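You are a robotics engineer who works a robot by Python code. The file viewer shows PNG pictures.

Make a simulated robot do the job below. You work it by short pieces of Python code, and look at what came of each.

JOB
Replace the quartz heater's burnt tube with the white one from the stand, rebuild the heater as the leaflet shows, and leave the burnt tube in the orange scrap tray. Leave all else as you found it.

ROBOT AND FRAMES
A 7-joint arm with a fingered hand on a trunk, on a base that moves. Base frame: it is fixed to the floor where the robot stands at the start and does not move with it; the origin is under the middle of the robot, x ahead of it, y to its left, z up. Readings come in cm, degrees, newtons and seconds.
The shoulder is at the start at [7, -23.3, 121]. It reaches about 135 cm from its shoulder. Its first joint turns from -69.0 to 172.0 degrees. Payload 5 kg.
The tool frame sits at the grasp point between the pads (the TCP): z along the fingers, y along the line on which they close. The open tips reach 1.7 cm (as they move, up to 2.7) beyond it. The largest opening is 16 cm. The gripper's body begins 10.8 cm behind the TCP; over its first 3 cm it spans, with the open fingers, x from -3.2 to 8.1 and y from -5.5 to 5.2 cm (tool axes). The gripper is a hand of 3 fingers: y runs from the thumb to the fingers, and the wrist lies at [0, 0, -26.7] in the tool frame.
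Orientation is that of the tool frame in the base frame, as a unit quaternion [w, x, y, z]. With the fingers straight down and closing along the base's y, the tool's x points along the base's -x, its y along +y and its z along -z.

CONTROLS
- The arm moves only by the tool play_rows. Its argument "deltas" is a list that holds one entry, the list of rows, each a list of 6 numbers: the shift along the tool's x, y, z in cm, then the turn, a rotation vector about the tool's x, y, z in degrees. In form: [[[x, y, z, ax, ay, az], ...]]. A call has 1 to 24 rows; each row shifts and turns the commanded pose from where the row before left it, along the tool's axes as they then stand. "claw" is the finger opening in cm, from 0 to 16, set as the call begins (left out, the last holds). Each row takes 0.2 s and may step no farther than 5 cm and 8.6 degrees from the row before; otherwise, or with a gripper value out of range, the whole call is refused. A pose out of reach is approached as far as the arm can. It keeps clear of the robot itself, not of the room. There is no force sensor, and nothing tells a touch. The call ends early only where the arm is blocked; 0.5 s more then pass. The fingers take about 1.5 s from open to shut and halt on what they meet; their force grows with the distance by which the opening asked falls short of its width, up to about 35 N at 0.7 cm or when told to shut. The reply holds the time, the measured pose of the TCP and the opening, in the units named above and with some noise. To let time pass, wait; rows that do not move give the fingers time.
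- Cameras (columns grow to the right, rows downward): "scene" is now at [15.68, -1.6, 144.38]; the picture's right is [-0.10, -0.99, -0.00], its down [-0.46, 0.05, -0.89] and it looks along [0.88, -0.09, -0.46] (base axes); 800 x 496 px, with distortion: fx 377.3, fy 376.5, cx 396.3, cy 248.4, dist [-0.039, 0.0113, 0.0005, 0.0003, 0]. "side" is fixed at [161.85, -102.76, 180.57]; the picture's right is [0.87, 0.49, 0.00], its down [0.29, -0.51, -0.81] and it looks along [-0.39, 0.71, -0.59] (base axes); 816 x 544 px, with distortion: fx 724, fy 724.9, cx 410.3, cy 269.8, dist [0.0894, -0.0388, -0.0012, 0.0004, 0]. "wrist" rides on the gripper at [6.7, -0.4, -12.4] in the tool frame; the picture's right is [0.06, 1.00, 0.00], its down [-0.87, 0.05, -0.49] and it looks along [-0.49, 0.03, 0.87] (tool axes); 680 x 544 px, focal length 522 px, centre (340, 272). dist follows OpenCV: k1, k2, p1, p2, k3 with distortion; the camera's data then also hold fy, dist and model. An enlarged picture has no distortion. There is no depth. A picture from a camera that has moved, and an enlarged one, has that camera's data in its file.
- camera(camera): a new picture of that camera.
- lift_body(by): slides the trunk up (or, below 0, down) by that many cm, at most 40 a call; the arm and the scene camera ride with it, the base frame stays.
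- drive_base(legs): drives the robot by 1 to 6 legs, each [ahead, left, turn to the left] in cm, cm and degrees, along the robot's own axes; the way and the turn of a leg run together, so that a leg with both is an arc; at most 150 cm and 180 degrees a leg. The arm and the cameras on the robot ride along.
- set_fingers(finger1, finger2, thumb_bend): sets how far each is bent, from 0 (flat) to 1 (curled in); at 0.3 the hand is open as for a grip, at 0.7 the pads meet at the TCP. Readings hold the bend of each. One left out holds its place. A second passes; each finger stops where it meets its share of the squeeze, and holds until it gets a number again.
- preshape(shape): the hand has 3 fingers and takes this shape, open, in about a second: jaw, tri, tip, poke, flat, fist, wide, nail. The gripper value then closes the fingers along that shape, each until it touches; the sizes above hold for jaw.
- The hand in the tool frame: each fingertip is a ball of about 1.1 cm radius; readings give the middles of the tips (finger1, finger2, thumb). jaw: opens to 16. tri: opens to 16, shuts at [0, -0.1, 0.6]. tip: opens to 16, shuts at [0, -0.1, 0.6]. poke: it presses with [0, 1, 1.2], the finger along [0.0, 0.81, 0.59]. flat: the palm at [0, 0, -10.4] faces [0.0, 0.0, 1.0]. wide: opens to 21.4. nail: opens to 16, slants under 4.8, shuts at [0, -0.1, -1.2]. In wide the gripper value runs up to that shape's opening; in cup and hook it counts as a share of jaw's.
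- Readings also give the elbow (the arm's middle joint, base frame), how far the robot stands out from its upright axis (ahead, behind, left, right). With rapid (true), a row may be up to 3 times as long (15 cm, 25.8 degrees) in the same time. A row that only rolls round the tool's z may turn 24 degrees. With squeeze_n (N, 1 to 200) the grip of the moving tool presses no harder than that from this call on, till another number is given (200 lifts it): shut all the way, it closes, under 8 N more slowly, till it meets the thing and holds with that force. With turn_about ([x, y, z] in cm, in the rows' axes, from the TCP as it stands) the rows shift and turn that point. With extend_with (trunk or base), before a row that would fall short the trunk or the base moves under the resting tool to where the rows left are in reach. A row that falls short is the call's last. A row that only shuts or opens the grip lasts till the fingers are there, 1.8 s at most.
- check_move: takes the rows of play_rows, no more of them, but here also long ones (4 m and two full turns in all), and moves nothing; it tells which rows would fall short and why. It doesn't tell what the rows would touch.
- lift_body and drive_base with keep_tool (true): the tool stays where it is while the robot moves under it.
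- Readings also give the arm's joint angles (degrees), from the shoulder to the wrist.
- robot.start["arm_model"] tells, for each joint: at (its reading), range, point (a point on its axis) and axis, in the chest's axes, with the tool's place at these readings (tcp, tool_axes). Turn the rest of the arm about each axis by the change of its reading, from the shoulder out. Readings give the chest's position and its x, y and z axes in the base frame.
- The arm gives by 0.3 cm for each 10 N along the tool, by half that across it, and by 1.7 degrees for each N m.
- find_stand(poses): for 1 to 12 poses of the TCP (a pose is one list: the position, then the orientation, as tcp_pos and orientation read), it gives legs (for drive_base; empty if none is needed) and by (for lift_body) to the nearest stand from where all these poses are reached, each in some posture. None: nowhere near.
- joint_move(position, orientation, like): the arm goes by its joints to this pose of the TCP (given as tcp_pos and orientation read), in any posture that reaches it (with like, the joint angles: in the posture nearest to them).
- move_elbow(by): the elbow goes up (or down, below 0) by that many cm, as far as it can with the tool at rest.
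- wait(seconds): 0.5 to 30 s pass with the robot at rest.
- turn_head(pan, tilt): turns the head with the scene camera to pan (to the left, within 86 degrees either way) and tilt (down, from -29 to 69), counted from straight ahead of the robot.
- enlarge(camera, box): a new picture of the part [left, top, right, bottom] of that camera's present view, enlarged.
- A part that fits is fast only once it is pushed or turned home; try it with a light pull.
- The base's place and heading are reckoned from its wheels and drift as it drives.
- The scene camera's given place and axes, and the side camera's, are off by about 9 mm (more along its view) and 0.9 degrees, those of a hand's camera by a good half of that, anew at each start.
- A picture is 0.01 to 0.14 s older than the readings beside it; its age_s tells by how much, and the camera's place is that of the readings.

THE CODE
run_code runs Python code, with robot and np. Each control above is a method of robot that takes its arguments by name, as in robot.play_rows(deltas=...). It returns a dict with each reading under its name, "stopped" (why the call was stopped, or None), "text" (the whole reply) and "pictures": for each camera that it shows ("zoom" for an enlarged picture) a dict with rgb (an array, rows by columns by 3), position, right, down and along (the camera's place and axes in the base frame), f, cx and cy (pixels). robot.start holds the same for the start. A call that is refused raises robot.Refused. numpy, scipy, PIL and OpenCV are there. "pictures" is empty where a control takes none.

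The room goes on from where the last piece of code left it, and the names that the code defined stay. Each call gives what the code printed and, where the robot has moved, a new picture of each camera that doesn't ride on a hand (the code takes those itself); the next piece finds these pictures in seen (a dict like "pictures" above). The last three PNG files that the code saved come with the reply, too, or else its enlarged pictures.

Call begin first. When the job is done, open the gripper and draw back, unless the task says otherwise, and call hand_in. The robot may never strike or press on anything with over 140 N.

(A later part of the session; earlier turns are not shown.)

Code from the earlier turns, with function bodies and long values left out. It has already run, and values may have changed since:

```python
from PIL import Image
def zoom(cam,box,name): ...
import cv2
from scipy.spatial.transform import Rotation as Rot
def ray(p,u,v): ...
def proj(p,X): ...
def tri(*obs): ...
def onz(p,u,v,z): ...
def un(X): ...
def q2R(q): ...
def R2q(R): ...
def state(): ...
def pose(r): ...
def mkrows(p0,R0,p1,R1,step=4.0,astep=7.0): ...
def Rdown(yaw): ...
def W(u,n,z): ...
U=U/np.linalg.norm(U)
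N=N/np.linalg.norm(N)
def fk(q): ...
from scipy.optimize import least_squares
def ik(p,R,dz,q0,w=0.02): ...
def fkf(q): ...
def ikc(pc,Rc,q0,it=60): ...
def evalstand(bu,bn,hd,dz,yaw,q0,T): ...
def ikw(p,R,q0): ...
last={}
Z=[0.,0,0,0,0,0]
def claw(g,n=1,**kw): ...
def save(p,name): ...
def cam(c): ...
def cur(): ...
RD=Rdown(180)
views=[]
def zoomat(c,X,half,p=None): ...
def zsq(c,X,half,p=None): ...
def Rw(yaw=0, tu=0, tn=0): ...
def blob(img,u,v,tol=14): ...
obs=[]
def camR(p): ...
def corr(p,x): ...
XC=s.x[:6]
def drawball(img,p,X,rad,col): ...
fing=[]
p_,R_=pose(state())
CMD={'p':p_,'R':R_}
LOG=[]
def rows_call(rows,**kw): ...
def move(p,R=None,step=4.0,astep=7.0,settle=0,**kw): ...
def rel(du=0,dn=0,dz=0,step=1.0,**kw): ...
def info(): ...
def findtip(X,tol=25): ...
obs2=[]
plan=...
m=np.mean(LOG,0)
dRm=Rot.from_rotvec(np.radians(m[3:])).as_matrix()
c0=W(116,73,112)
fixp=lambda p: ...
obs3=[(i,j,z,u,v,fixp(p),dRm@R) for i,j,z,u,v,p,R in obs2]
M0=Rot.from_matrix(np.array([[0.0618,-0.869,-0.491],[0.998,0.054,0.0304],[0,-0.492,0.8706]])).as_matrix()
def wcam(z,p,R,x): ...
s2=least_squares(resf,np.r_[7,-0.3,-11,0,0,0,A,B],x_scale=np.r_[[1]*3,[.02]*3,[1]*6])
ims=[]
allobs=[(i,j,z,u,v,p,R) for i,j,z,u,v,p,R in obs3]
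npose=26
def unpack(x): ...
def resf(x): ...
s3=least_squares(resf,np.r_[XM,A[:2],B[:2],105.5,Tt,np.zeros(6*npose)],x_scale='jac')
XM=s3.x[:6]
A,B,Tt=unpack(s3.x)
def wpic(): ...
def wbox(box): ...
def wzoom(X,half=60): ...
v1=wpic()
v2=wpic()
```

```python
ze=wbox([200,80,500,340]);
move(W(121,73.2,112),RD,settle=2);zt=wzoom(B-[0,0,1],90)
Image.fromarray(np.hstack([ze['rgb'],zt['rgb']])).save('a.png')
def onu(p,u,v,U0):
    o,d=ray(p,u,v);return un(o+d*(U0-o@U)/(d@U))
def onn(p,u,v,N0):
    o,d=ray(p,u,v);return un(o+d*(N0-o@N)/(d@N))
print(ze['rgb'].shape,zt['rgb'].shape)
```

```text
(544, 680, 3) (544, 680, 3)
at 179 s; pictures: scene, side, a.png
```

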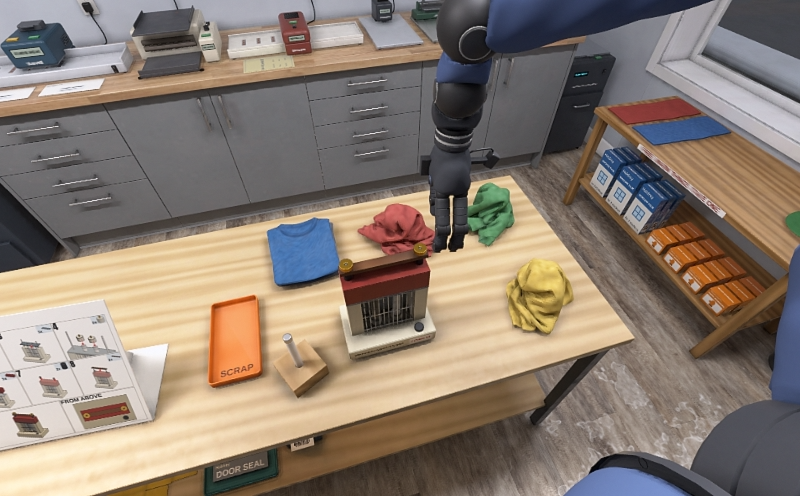

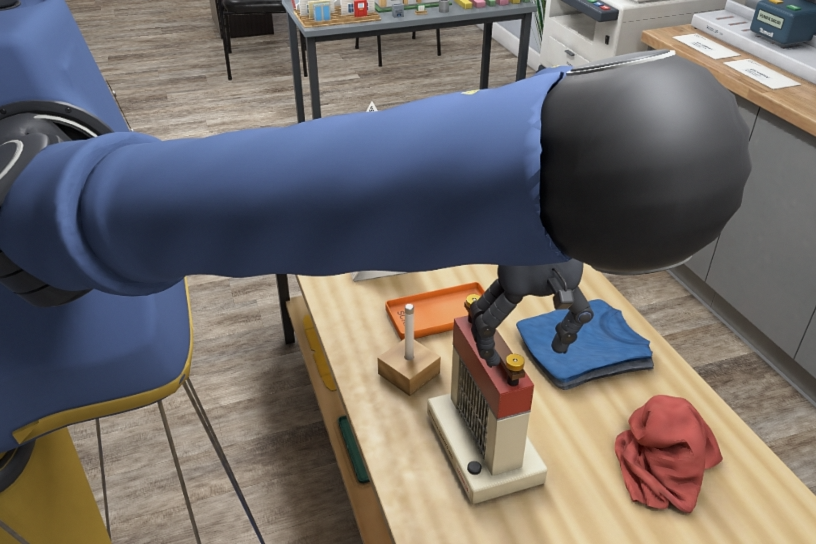

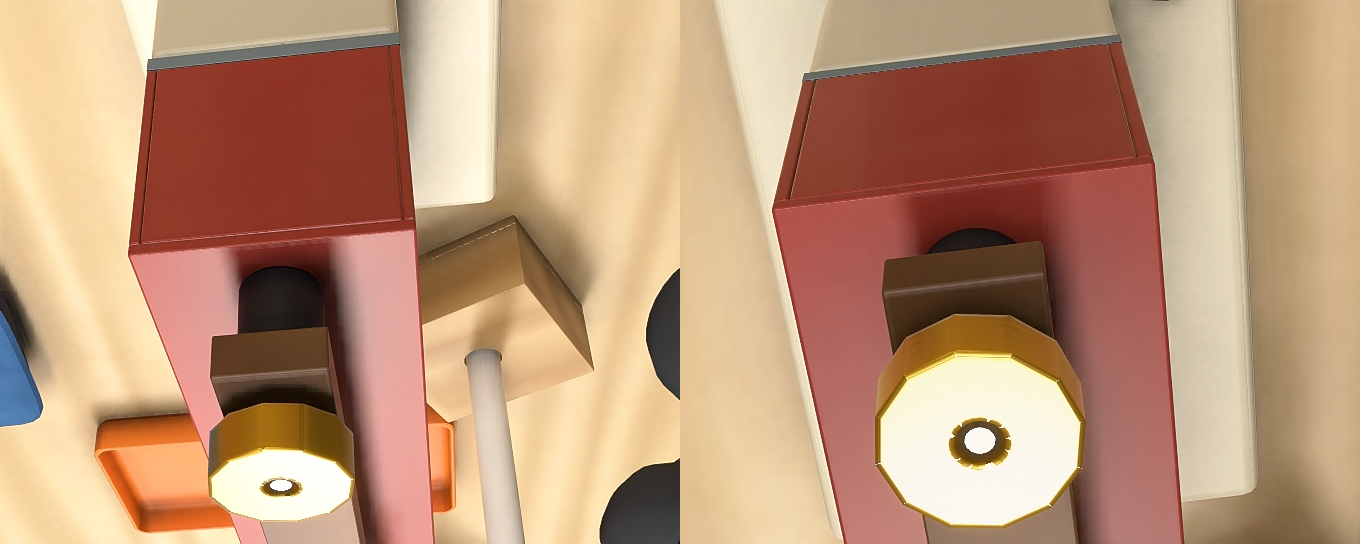

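```python
print(np.array(LOG));info();print(last['r']['text'])
print(CMD['R']@RD.T)
```

```text
[[-0.09 -0.08  0.16  0.21 -0.08 -0.1 ]
 [ 1.31  0.1   0.45 -0.38  2.99 -9.69]
 [ 1.69 -0.27  0.35 -0.37  3.1  -9.84]
 [ 0.36 -2.11 -0.27 -0.39  2.94 -9.33]
 [ 0.87 -1.76 -0.04 -0.38  2.85 -9.64]]
t 178.7 cmd [121.   73.2 112. ] err [ 1.83 -0.71 -0.04] [-2.19  1.86 -9.64] gap 8.04 tips [[1.48, 5.09, 0.68], [-1.46, 4.99, 0.7], [0.02, -5.2, 0.52]]
time: 178.7
tcp_pos: [139.68, -28.82, 111.96]
orientation: [0.012, 0.899, -0.437, -0.022]
finger_gap: 8.04
shape: jaw
bend: [0.5, 0.5, 0.5]
fingertips: [[1.48, 5.09, 0.68], [-1.46, 4.99, 0.7], [0.02, -5.2, 0.52]]
joint angles: [120.1, 44.7, -123.7, 124.7, -67.5, 13.0, -5.4]
elbow: [154.76, -66.58, 162.64]
joints allow a turn about the tool's z of: [180.0, -170.0]
trunk travel left (down, up): [-82.2, 11.8]
robot x, y, heading: [79.9, -57.66, 46.7]
stands out: [71.4, 28.0, 28.0, 70.9]
chest position: [80.93, -57.68, 143.23]
chest axes: [[0.6841, 0.7294, -0.004], [-0.7294, 0.6841, 0.0044], [0.006, -0.0001, 1.0]]
head pan, tilt: [-15.1, 47.9]
[[ 1.  0. -0.]
 [-0.  1.  0.]
 [-0.  0.  1.]]
at 179 s; pictures: none, as the robot has not moved
```

```python
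GUARD={'p':0.6,'a':1.5}
def rows_call(rows,**kw):
    r=robot.play_rows(deltas=[[[float(x) for x in w] for w in rows]],**kw)
    last['r']=r
    for w in rows:
        CMD['p']=CMD['p']+CMD['R']@np.array(w[:3]);CMD['R']=CMD['R']@Rot.from_rotvec(np.radians(w[3:6])).as_matrix()
    p,R=pose(r)
    e=np.r_[p-CMD['p'],np.degrees(Rot.from_matrix(R@CMD['R'].T).as_rotvec())];LOG.append(e)
    if r['stopped'] or 'short' in r['text'] or np.linalg.norm(e[:3])>GUARD['p'] or np.linalg.norm(e[3:])>GUARD['a']:
        raise RuntimeError('off: %s\n%s'%(e,r['text']))
    return r
def resync(jig=True):
    CMD['p'],CMD['R']=pose(state())
    if not jig: return
    p,R=CMD['p'].copy(),CMD['R'].copy();LOG.clear()
    rr=np.random.RandomState(1)
    for k in range(20):
        d=rr.uniform(-.7,.7,3)+[0,0,.7];a=rr.uniform(-2.5,2.5,3)
        move(p+d,Rot.from_rotvec(np.radians(a)).as_matrix()@R,settle=1)
    move(p,R);m=np.mean(LOG,0);print('resync',m,np.std(LOG,0))
    CMD['p']=CMD['p']+m[:3];CMD['R']=Rot.from_rotvec(np.radians(m[3:])).as_matrix()@CMD['R'];LOG.clear()
resync()
# the two zooms, with their true poses
def refit(z):
    Rt=camR(z0[id(z)])@M0.T
move(W(123,73.2,110),Rw(0,0,15),settle=2);ze=wzoom(B-[0,0,4],130);f=findtip(B)
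q=wcam(f[0],CMD['p'],CMD['R'],XM);print(un(onz(q,f[1],f[2],B[2])))
move(W(119.46,73.2,110),RD,settle=2);zt=wzoom(B-[0,0,1],110);f=findtip(B)
q=wcam(f[0],CMD['p'],CMD['R'],XM);print(un(onz(q,f[1],f[2],B[2])))
f=findtip(A);q=wcam(f[0],CMD['p'],CMD['R'],XM);print(un(onz(q,f[1],f[2],B[2])))
Image.fromarray(np.hstack([ze['rgb'],zt['rgb']])).save('a.png')
```

```text
resync [ 0.06  0.06 -0.09  0.1   0.15  0.07] [0.09 0.08 0.07 0.17 0.13 0.15]
[119.36  73.23 105.38]
[119.34  73.37 105.38]
Traceback (most recent call last):
  File "code30", line 31, in <module>
    f=findtip(A);q=wcam(f[0],CMD['p'],CMD['R'],XM);print(un(onz(q,f[1],f[2],B[2])))
                        ~^^^
TypeError: 'NoneType' object is not subscriptable
at 199 s; pictures: scene, side, 388_zoom.png, 390_zoom.png, 392_zoom.png
```

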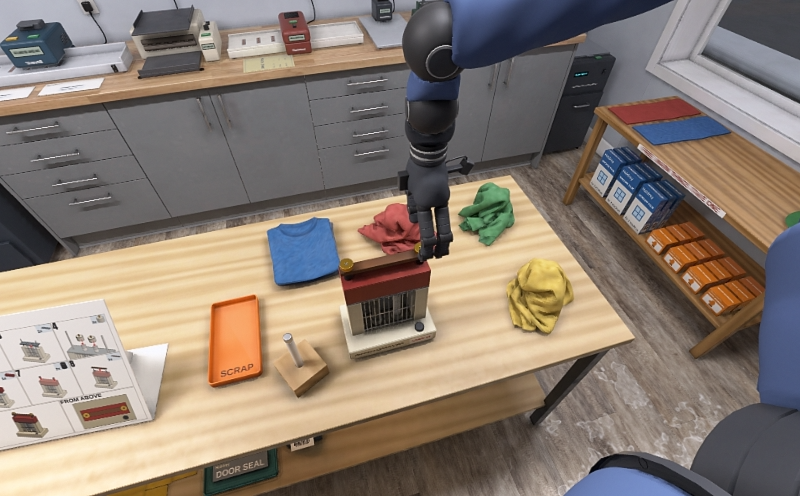

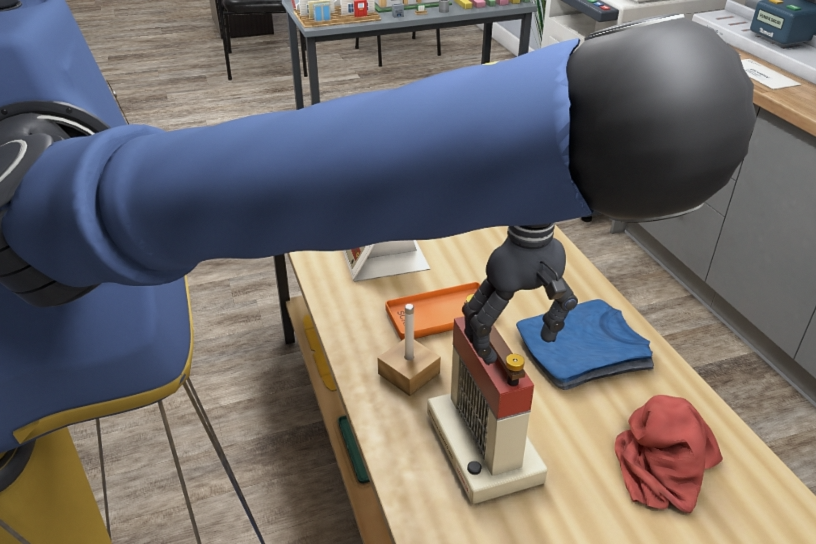

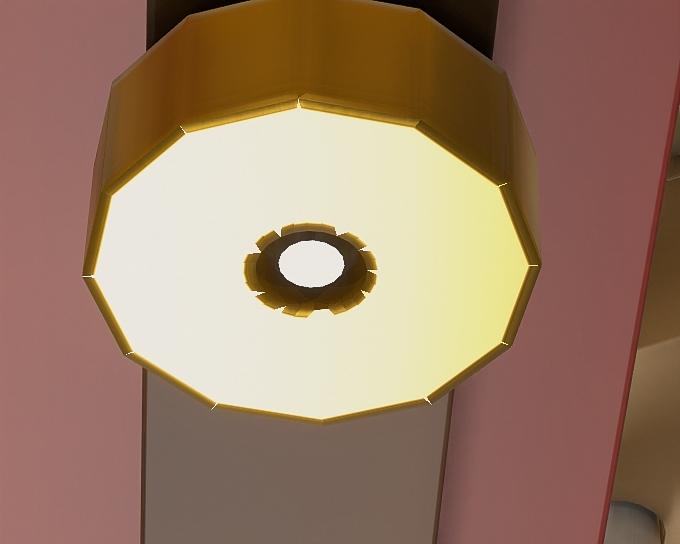

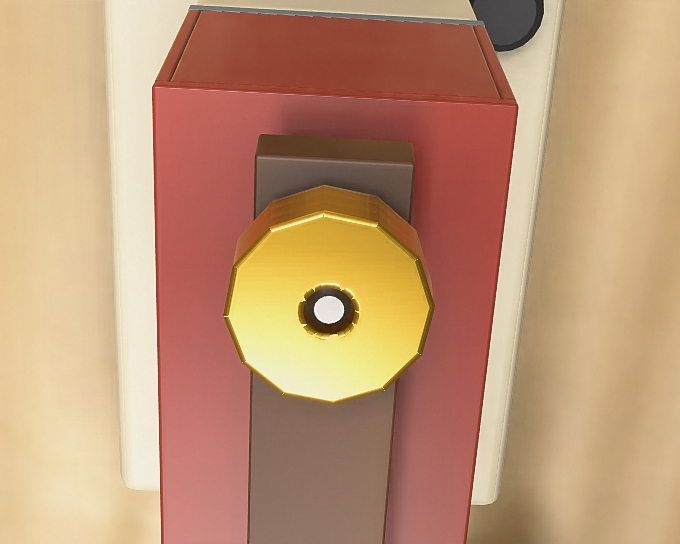

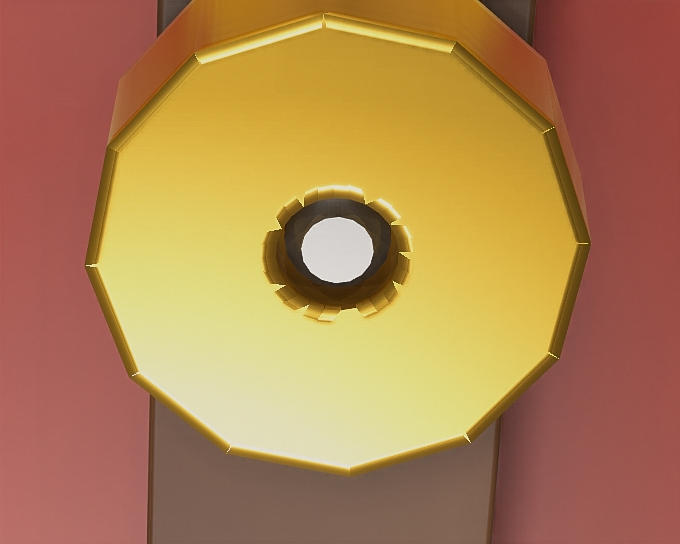

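```python
Image.fromarray(np.hstack([ze['rgb'],zt['rgb']])).save('a.png')
```

```text
at 199 s; pictures: a.png
```

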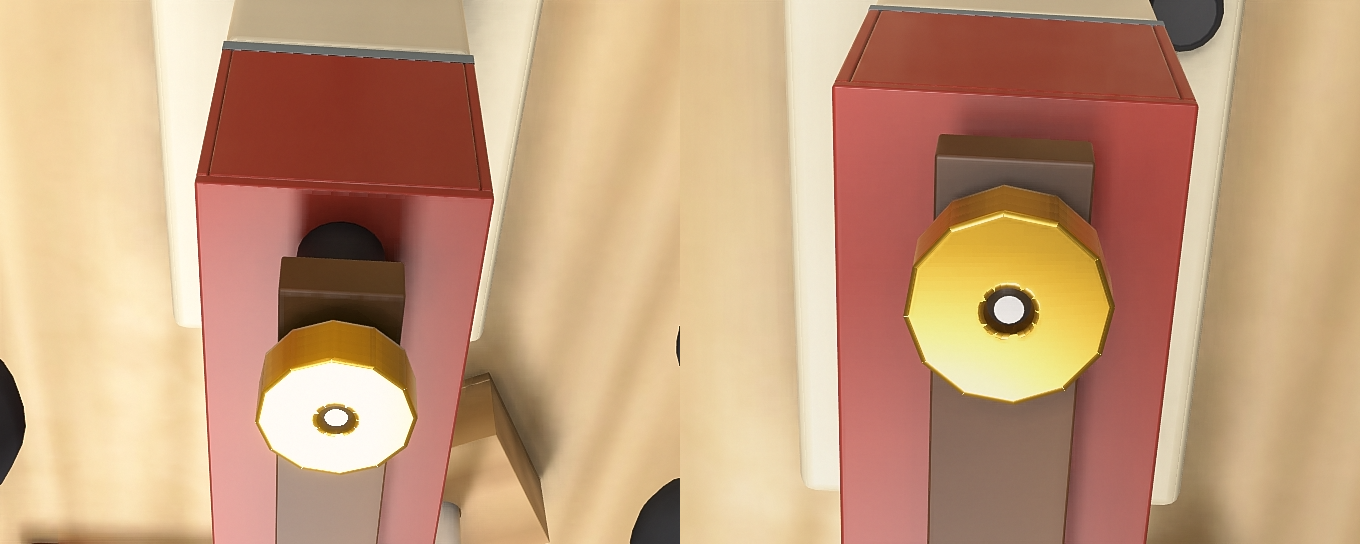

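```python
M={'tip':((336,417),(329,310)),'nutL':((257,418),(224,317)),'nutR':((418,414),(434,307)),'nutNearTop':((333,359),(324,212)),'nutNearBot':((333,320),(324,185)),
'hTopL':((279,290),(255,156)),'hTopR':((405,296),(415,165)),'hBotL':((281,257),(258,135)),'hBotR':((404,262),(413,143)),
'cTopL':((195,181),(152,86)),'cTopR':((494,197),(518,105)),'cBotL':((223,49),(189,10)),'cBotR':((474,64),(485,25)),'pBotL':((223,41),(190,5)),'pBotR':((473,56),(483,21))}
for k,(a,b) in M.items():
    X,e=tri((ze,*a),(zt,*b));print(k,un(X),e)
print('cover face',[onu(ze,*M[k][0],120.9) for k in ('cTopL','cTopR','cBotL','cBotR','pBotL')])
# table and others from earlier views
vv=[(wcam(w,*[w['position']-camR(w)@M0.T@np.array([6.72,-0.42,-12.4]),camR(w)@M0.T],XM)) for w,_ in views]
print('tray',un(tri((vv[0],187,322),(vv[1],176,396),(vv[3],204,354),(vv[4],136,353))[0]))
print('stand',un(tri((vv[0],397,228),(vv[1],396,302),(vv[4],370,248))[0]))
print('base',un(tri((vv[0],266,187),(vv[1],259,270),(vv[2],252,206),(vv[3],301,208))[0]))
```

```text
tip [119.3   73.3  105.31] [0.07, 0.07]
nutL [119.08  74.7  105.2 ] [0.08, 0.08]
nutR [119.38  71.88 105.22] [0.08, 0.08]
nutNearTop [120.7   73.41 105.37] [0.08, 0.08]
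nutNearBot [120.72  73.43 104.39] [0.08, 0.08]
hTopL [120.91  74.39 103.87] [0.08, 0.08]
hTopR [120.88  72.19 103.83] [0.08, 0.08]
hBotL [120.91  74.41 102.91] [0.08, 0.08]
hBotR [120.88  72.18 102.85] [0.07, 0.07]
cTopL [120.89  76.22 100.57] [0.09, 0.09]
cTopR [120.9   70.37 100.61] [0.09, 0.09]
cBotL [120.91  76.2   95.04] [0.1, 0.1]
cBotR [120.96  70.4   95.22] [0.09, 0.09]
pBotL [120.93  76.23  94.68] [0.09, 0.09]
pBotR [120.94  70.39  94.79] [0.09, 0.09]
cover face [array([120.9 ,  76.13, 100.57]), array([120.9 ,  70.29, 100.61]), array([120.9 ,  76.11,  95.01]), array([120.9 ,  70.29,  95.1 ]), array([120.9 ,  76.14,  94.61])]
tray [80.55 91.28 78.31]
stand [95.   65.05 77.08]
base [101.21  80.04  82.02]
at 199 s; pictures: none, as the robot has not moved
```

```python
def safe_move(p,R=None,**kw):
    if R is None: R=CMD['R']
    c=robot.check_move(deltas=[mkrows(CMD['p'],CMD['R'],np.array(p,float),R,6,8)])
    if 'every row is in reach' not in c['text']: raise RuntimeError(c['text'])
    return move(p,R,**kw)
safe_move(W(129,73.2,110),Rw(0,0,15));safe_move(W(129,73.2,99),Rw(0,0,20),settle=2)
z=wzoom(B-[0,0,2],90);w=wpic()
Image.fromarray(np.hstack([w['rgb'],z['rgb']])).save('a.png')
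print(un(z['position']))
```

```text
[139.43  73.51 106.99]
at 203 s; pictures: scene, side, a.png
```

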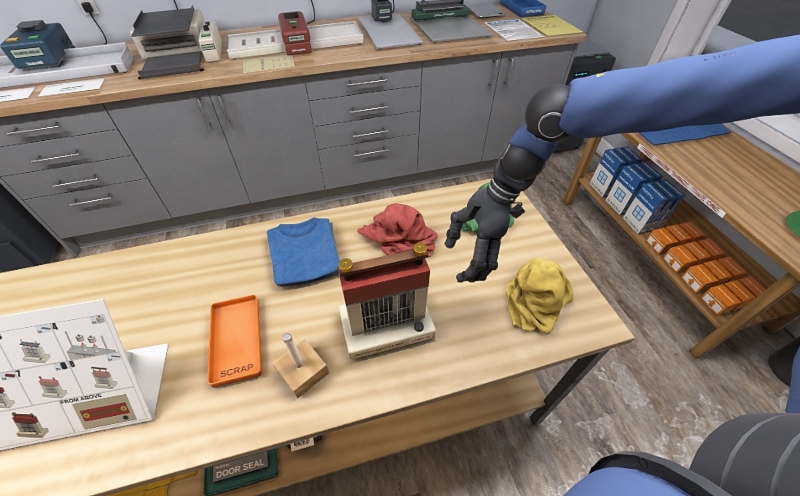

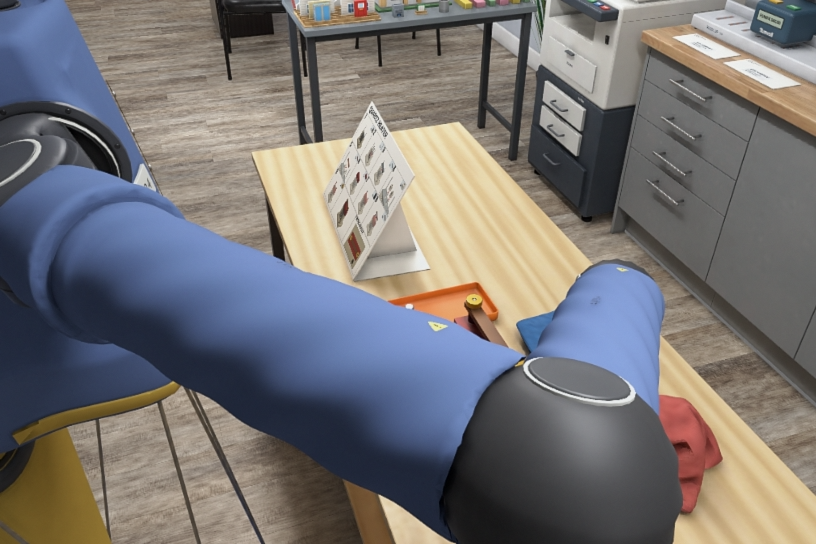

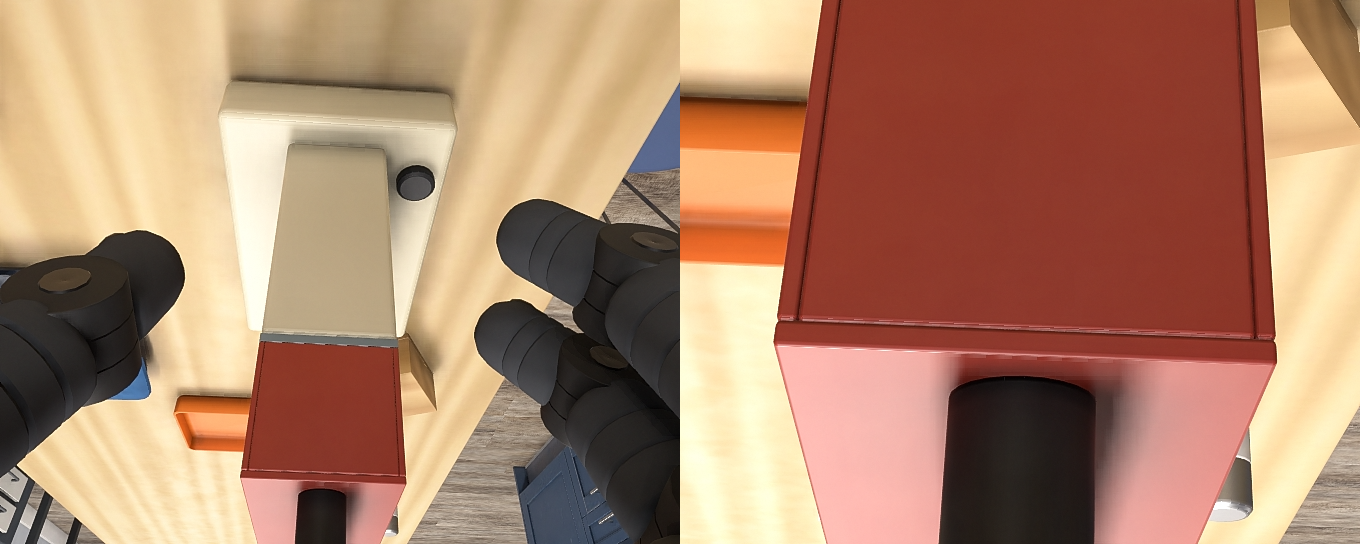

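```python
wend=w
safe_move(W(128,73.2,103.5),Rw(0,0,24),settle=2)
z=wzoom(B-[0,0,1.5],70);w=wpic()
Image.fromarray(np.hstack([w['rgb'],z['rgb']])).save('a.png')
print(un(z['position']))
```

```text
[138.96  73.51 110.75]
at 204 s; pictures: scene, side, a.png
```

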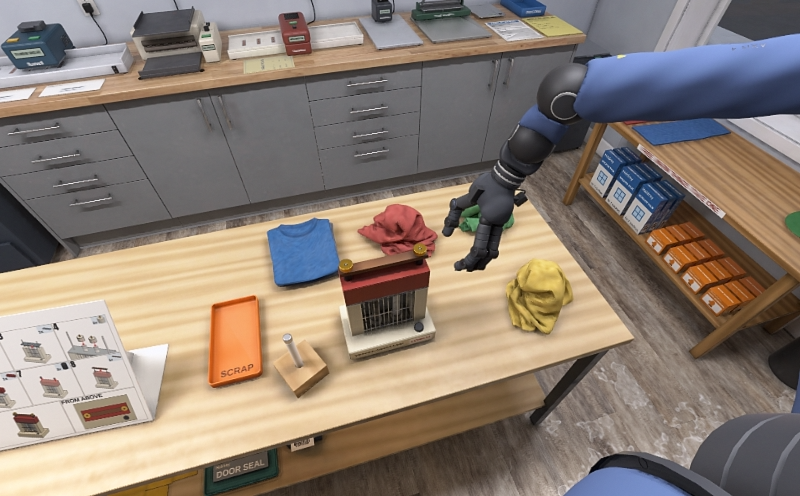

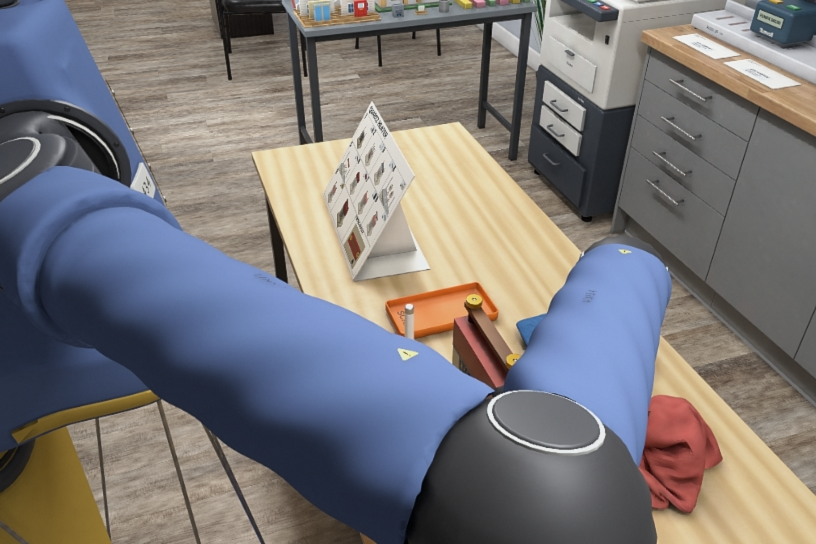

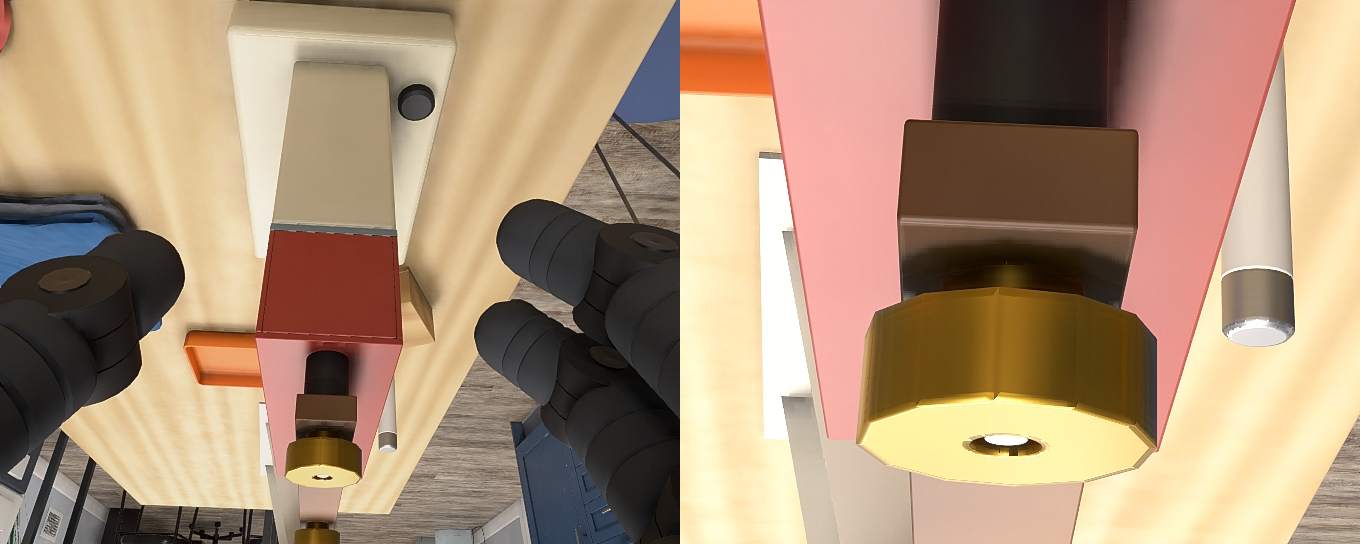

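```python
safe_move(W(128,73.2,111),Rw(0,0,10));safe_move(W(119.4,73.4,111),RD,settle=2)
def szoom(box=(440,280,560,400)): return robot.enlarge(camera='side',box=list(box))['pictures']['zoom']
def hzoom(X,half=42):
    p=cam('scene');return zoomat('scene',X,half,p)
def show(*ims,name='a.png',h=480):
    L=[]
    for i in ims:
        a=i['rgb'] if isinstance(i,dict) else i
        L.append(cv2.resize(a,(int(a.shape[1]*h/a.shape[0]),h),interpolation=cv2.INTER_AREA))
    Image.fromarray(np.hstack(L)).save(name)
SREF=szoom((410,380,560,515))
claw(4.5,2)
move(W(119.4,73.4,107.5),settle=2)
f=findtip(B);q=wcam(f[0],CMD['p'],CMD['R'],XM);b=un(onz(q,f[1],f[2],B[2]));print(b)
move(W(b[0],b[1]+0.15,105.45),step=1,settle=2)
z0=wzoom(B,130)
r=claw(0,3,squeeze_n=6);info()
z1=wzoom(B,130);s1=szoom((470,320,560,400))
show(z0,z1,s1)
```

```text
[119.5   73.33 105.38]
t 213.6 cmd [119.5   73.48 105.45] err [ 0.11 -0.14  0.22] [-0.38  0.35  0.01] gap 1.19 tips [[1.49, 1.42, 0.57], [-1.43, 1.64, 0.8], [-0.11, -2.3, 0.54]]
at 214 s; pictures: scene, side, a.png
```

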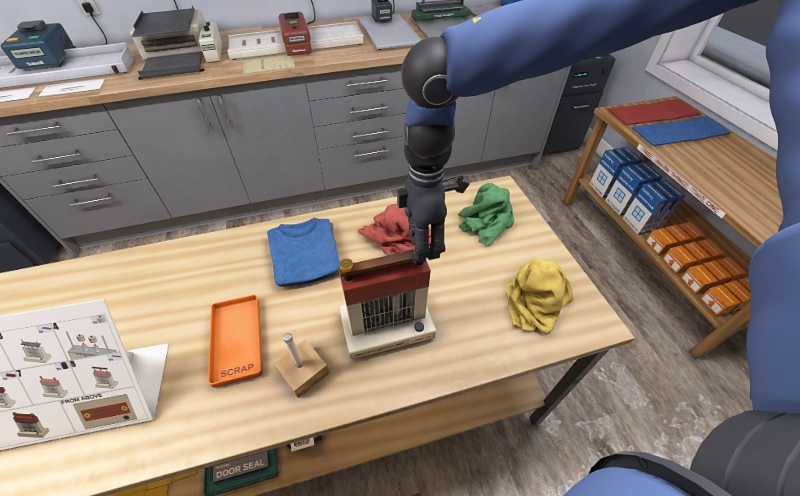

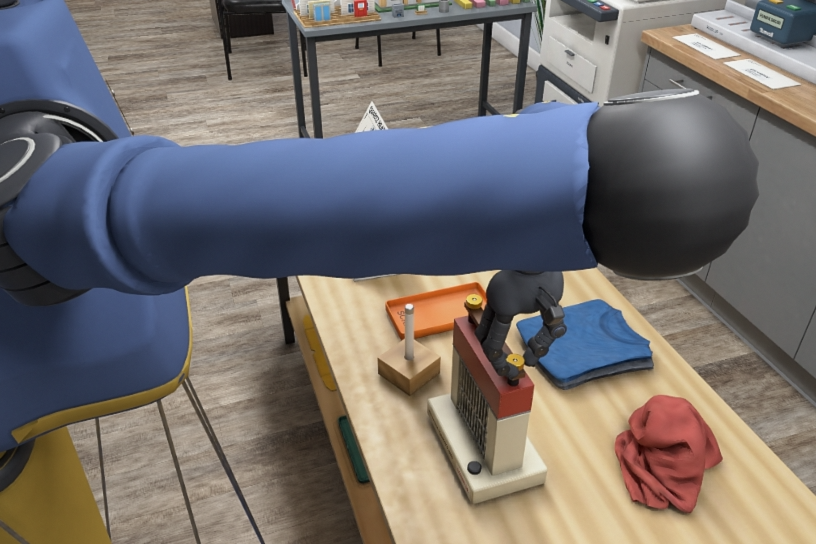

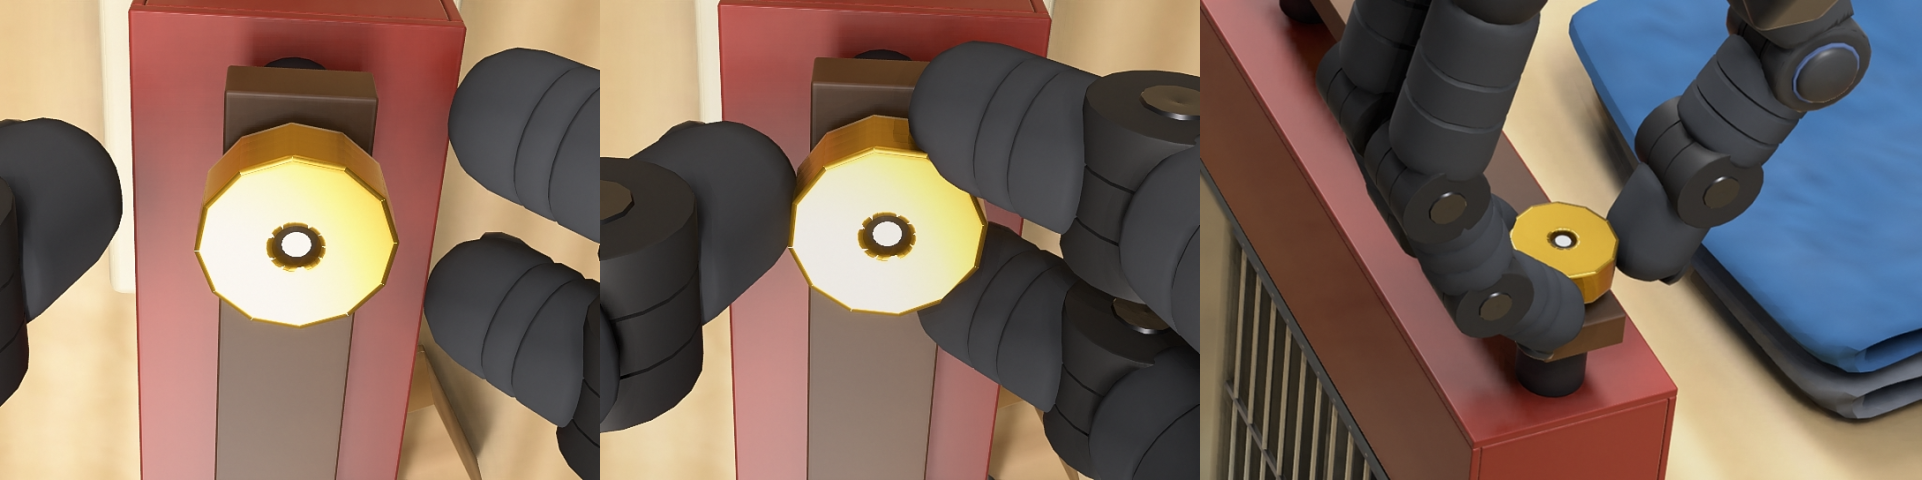

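```python
rel(dz=0.3,step=0.15,settle=3);info();z0=wzoom(CMD['p'],130)
rel(dz=0.4,step=0.15,settle=3);info();z1=wzoom(CMD['p'],130);s1=szoom((470,320,560,400))
show(z0,z1,s1)
```

```text
t 219.0 cmd [119.5   73.48 105.75] err [-0.29  0.05  0.15] [-0.11 -0.04  0.26] gap 1.14 tips [[1.54, 1.66, 0.67], [-1.46, 0.67, 0.54], [-0.04, -1.99, 0.45]]
t 220.4 cmd [119.5   73.48 106.15] err [-0.17 -0.01 -0.14] [-0.25  0.02 -0.1 ] gap 0.96 tips [[1.49, 1.52, 0.69], [-1.48, 0.35, 0.34], [0.0, -1.79, 0.31]]
at 220 s; pictures: scene, side, a.png
```

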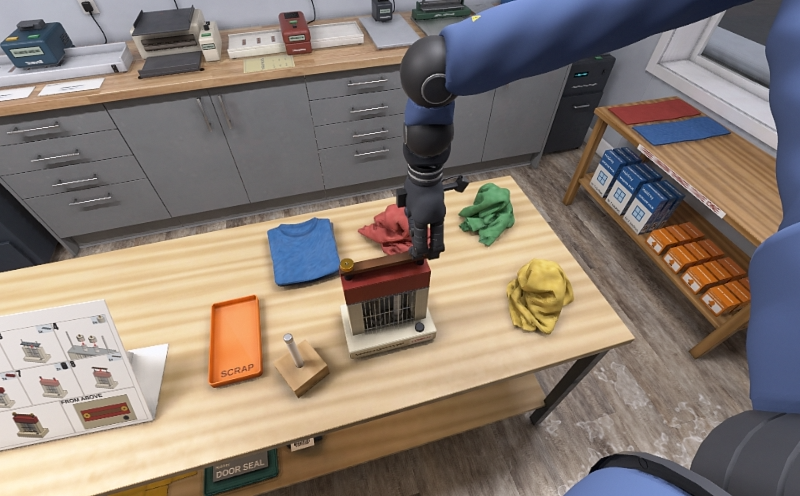

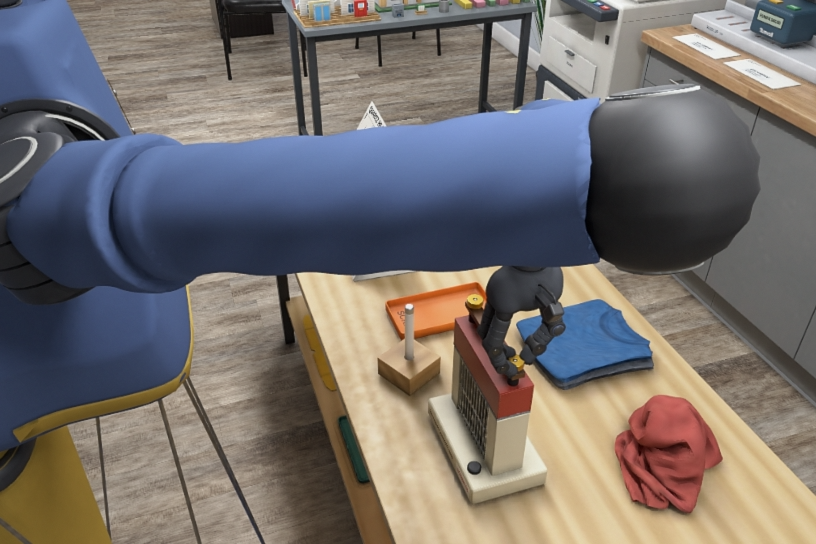

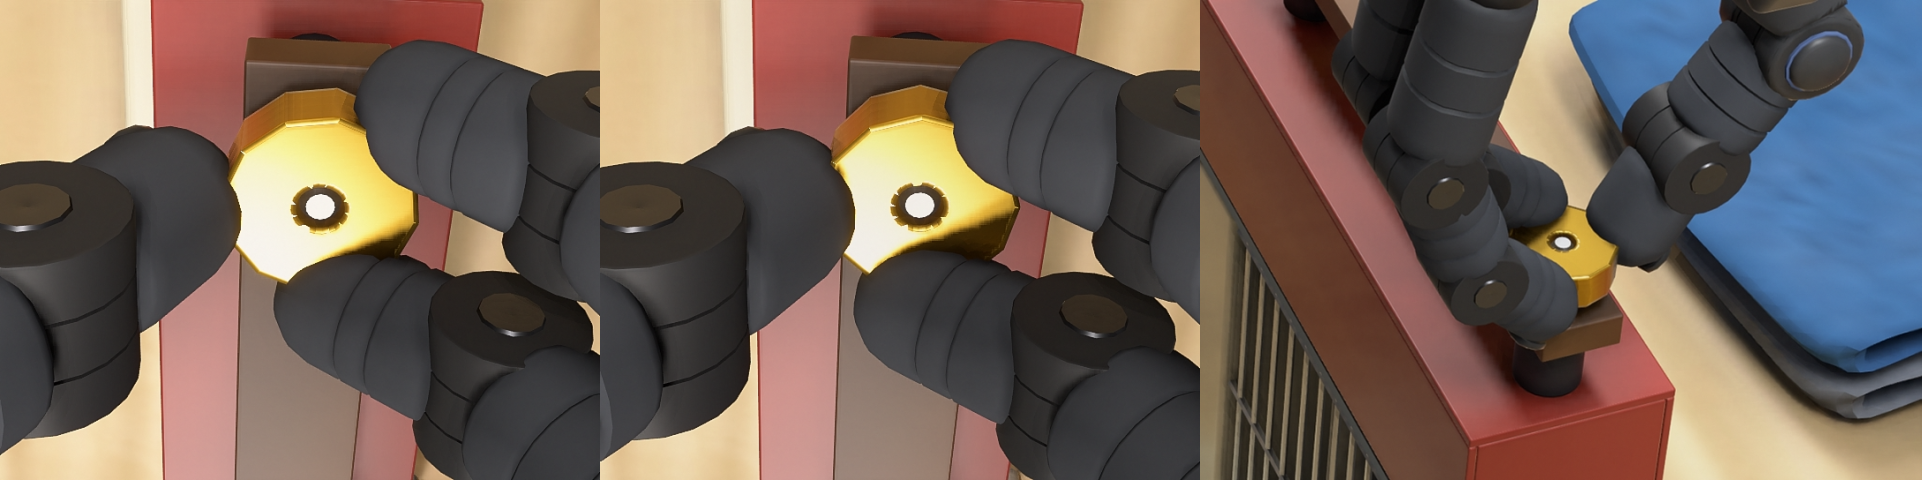

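```python
claw(4.5,4);info()
move(W(119.5,73.48,105.45),step=0.5,settle=2)
z0=wzoom(B,130);s1=szoom((470,320,560,400));f=findtip(B);q=wcam(f[0],CMD['p'],CMD['R'],XM);b=un(onz(q,f[1],f[2],B[2]));print(b)
s2_=szoom((410,380,560,515))
d=cv2.absdiff(s2_['rgb'],SREF['rgb'])*3
show(z0,s1,d)
print(last['r']['text'])
```

```text
t 222.2 cmd [119.5   73.48 106.15] err [ 0.03 -0.08  0.07] [-0.19  0.17 -0.1 ] gap 4.68 tips [[1.5, 3.37, 0.57], [-1.52, 3.33, 0.56], [0.0, -3.46, 0.46]]
[119.54  73.24 105.38]
time: 223.1
tcp_pos: [137.93, -25.97, 105.3]
orientation: [0.001, 0.933, -0.361, -0.002]
finger_gap: 4.68
shape: jaw
bend: [0.59, 0.58, 0.58]
fingertips: [[1.5, 3.37, 0.57], [-1.52, 3.33, 0.56], [0.0, -3.46, 0.46]]
joint angles: [111.9, 40.1, -121.7, 123.4, -66.9, 4.6, -11.4]
elbow: [155.3, -60.75, 158.15]
joints allow a turn about the tool's z of: [180.0, -160.0]
trunk travel left (down, up): [-82.2, 11.8]
robot x, y, heading: [79.9, -57.66, 46.7]
stands out: [71.3, 28.0, 28.0, 67.3]
chest position: [80.93, -57.69, 143.29]
chest axes: [[0.6843, 0.7292, -0.0043], [-0.7292, 0.6843, 0.004], [0.0058, 0.0004, 1.0]]
head pan, tilt: [-15.1, 47.9]
at 223 s; pictures: scene, side
```

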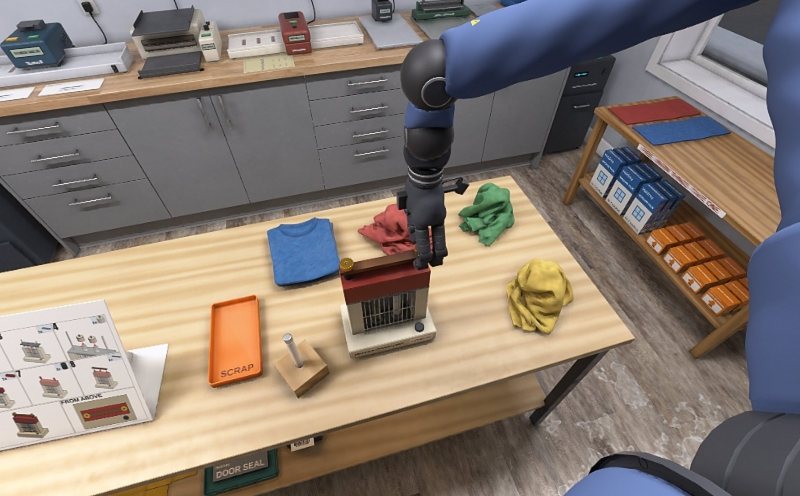

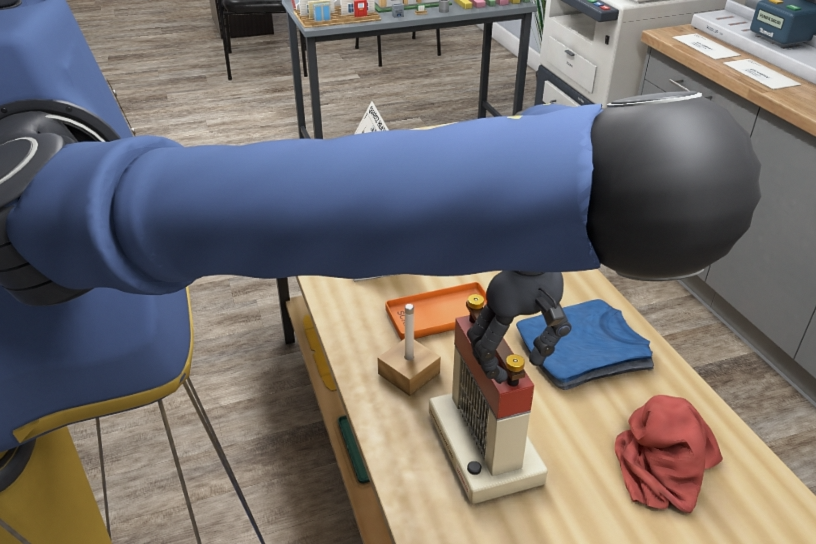

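View /workdir/runs/start0/a.png

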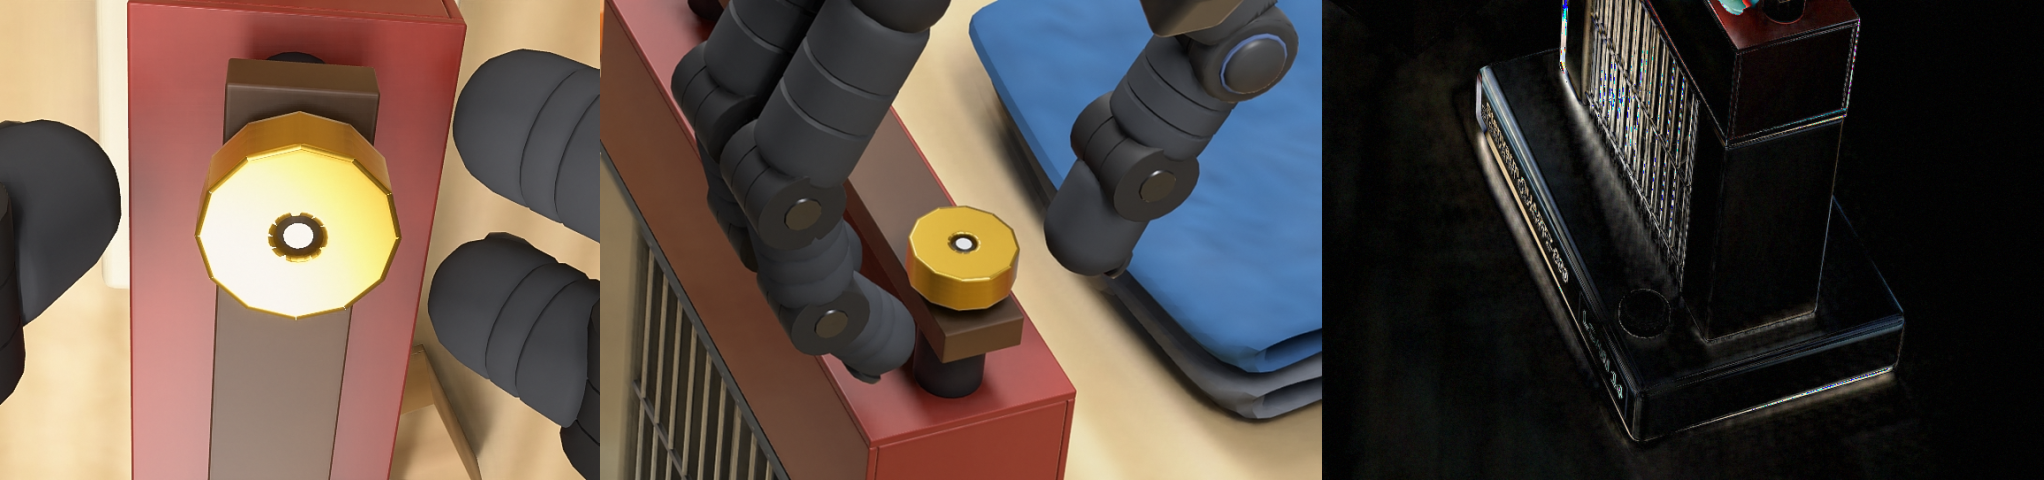

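```python
def show(*ims,name='a.png',h=480):
    L=[]
    for i in ims:
        a=i['rgb'] if isinstance(i,dict) else i
        L.append(cv2.resize(a,(int(a.shape[1]*h/a.shape[0]),h),interpolation=cv2.INTER_AREA))
    o=np.hstack(L)
    if o.shape[1]>1900: o=cv2.resize(o,(1900,int(o.shape[0]*1900/o.shape[1])),interpolation=cv2.INTER_AREA)
    Image.fromarray(o).save(name)
move(W(119.4,73.3,110),settle=2);claw(8,2)
f=findtip(B)
old=[o for o in obs3 if o[0]==0 and o[1]==1][0][2]
show(old,f[0])
move(W(116,73.3,110),settle=2)
for X in (A,B):
    f=findtip(X);q=wcam(f[0],CMD['p'],CMD['R'],XM);print(un(onz(q,f[1],f[2],B[2])))
```

```text
[103.76  73.55 105.38]
[119.42  73.21 105.38]
at 226 s; pictures: scene, side, a.png
```

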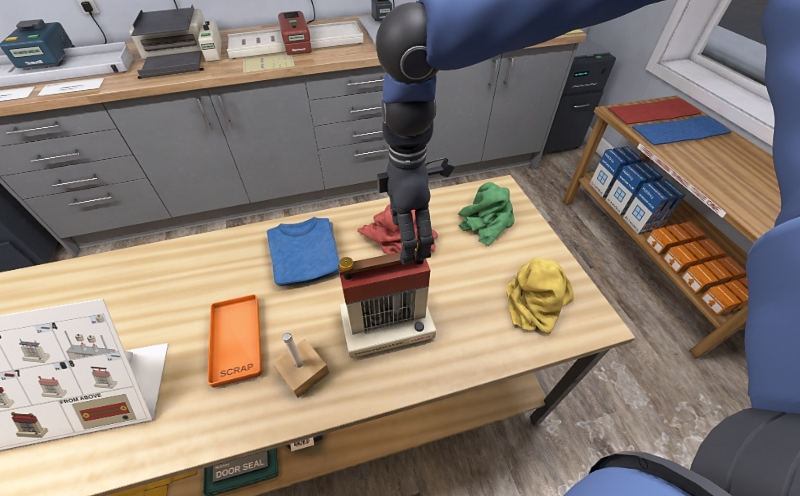

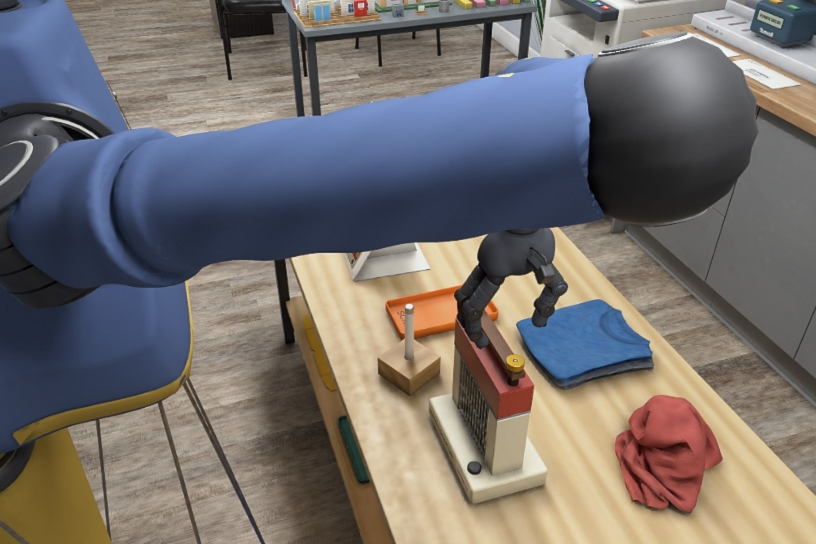

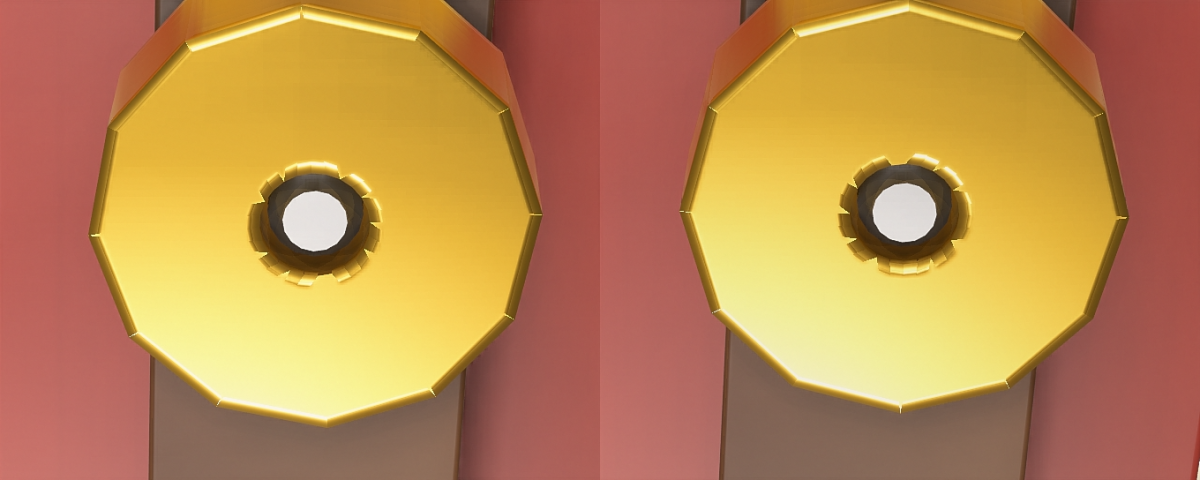

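```python
safe_move(W(112,75,125))
hc=cam('scene')['position'];print(un(hc))
pt=W(106,78,140);d=pt-hc;d/=np.linalg.norm(d)
y=np.cross([0,0,-1.],d);y/=np.linalg.norm(y);Rp=np.stack([d,y,np.cross(d,y)],1)
print(un(y),un(Rp[:,2]))
safe_move(W(110,78,135),Rw(80))
safe_move(pt,Rp,settle=2)
robot.turn_head(pan=-8,tilt=28)
prof=[]
for g in (3,1.0):
    r=claw(g,3,squeeze_n=10);z=hzoom(pt,42);prof.append((z,r,CMD['p'].copy(),CMD['R'].copy()));print(r['fingertips'])
robot.preshape(shape='nail')
for g in (4,1.5):
    r=claw(g,3);z=hzoom(pt,42);prof.append((z,r,CMD['p'].copy(),CMD['R'].copy()));print(r['fingertips'])
ims=[]
for z,r,p,R in prof:
    im=np.clip(255*(z['rgb']/255.)**0.55,0,255).astype(np.uint8).copy()
    for t in r['fingertips']: drawball(im,z,p+R@np.array(t),1.1,(0,255,0))
    ims.append(im)
Image.fromarray(np.vstack([np.hstack(ims[:2]),np.hstack(ims[2:])])).save('a.png')
```

```text
[101.14  25.08 162.99]
[ 1.   -0.09  0.  ] [-0.04 -0.4  -0.92]
[[1.52, 2.67, 0.59], [-1.45, 2.56, 0.62], [0.0, -2.72, 0.47]]
[[1.51, 1.63, 0.72], [-1.52, 1.47, 0.75], [0.05, -1.75, 0.51]]
[[1.52, 3.16, -1.14], [-1.49, 3.14, -1.21], [0.05, -3.15, -1.31]]
[[1.44, 1.8, -1.2], [-1.45, 1.84, -1.18], [0.02, -1.98, -1.28]]
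at 244 s; pictures: scene, side, a.png
```

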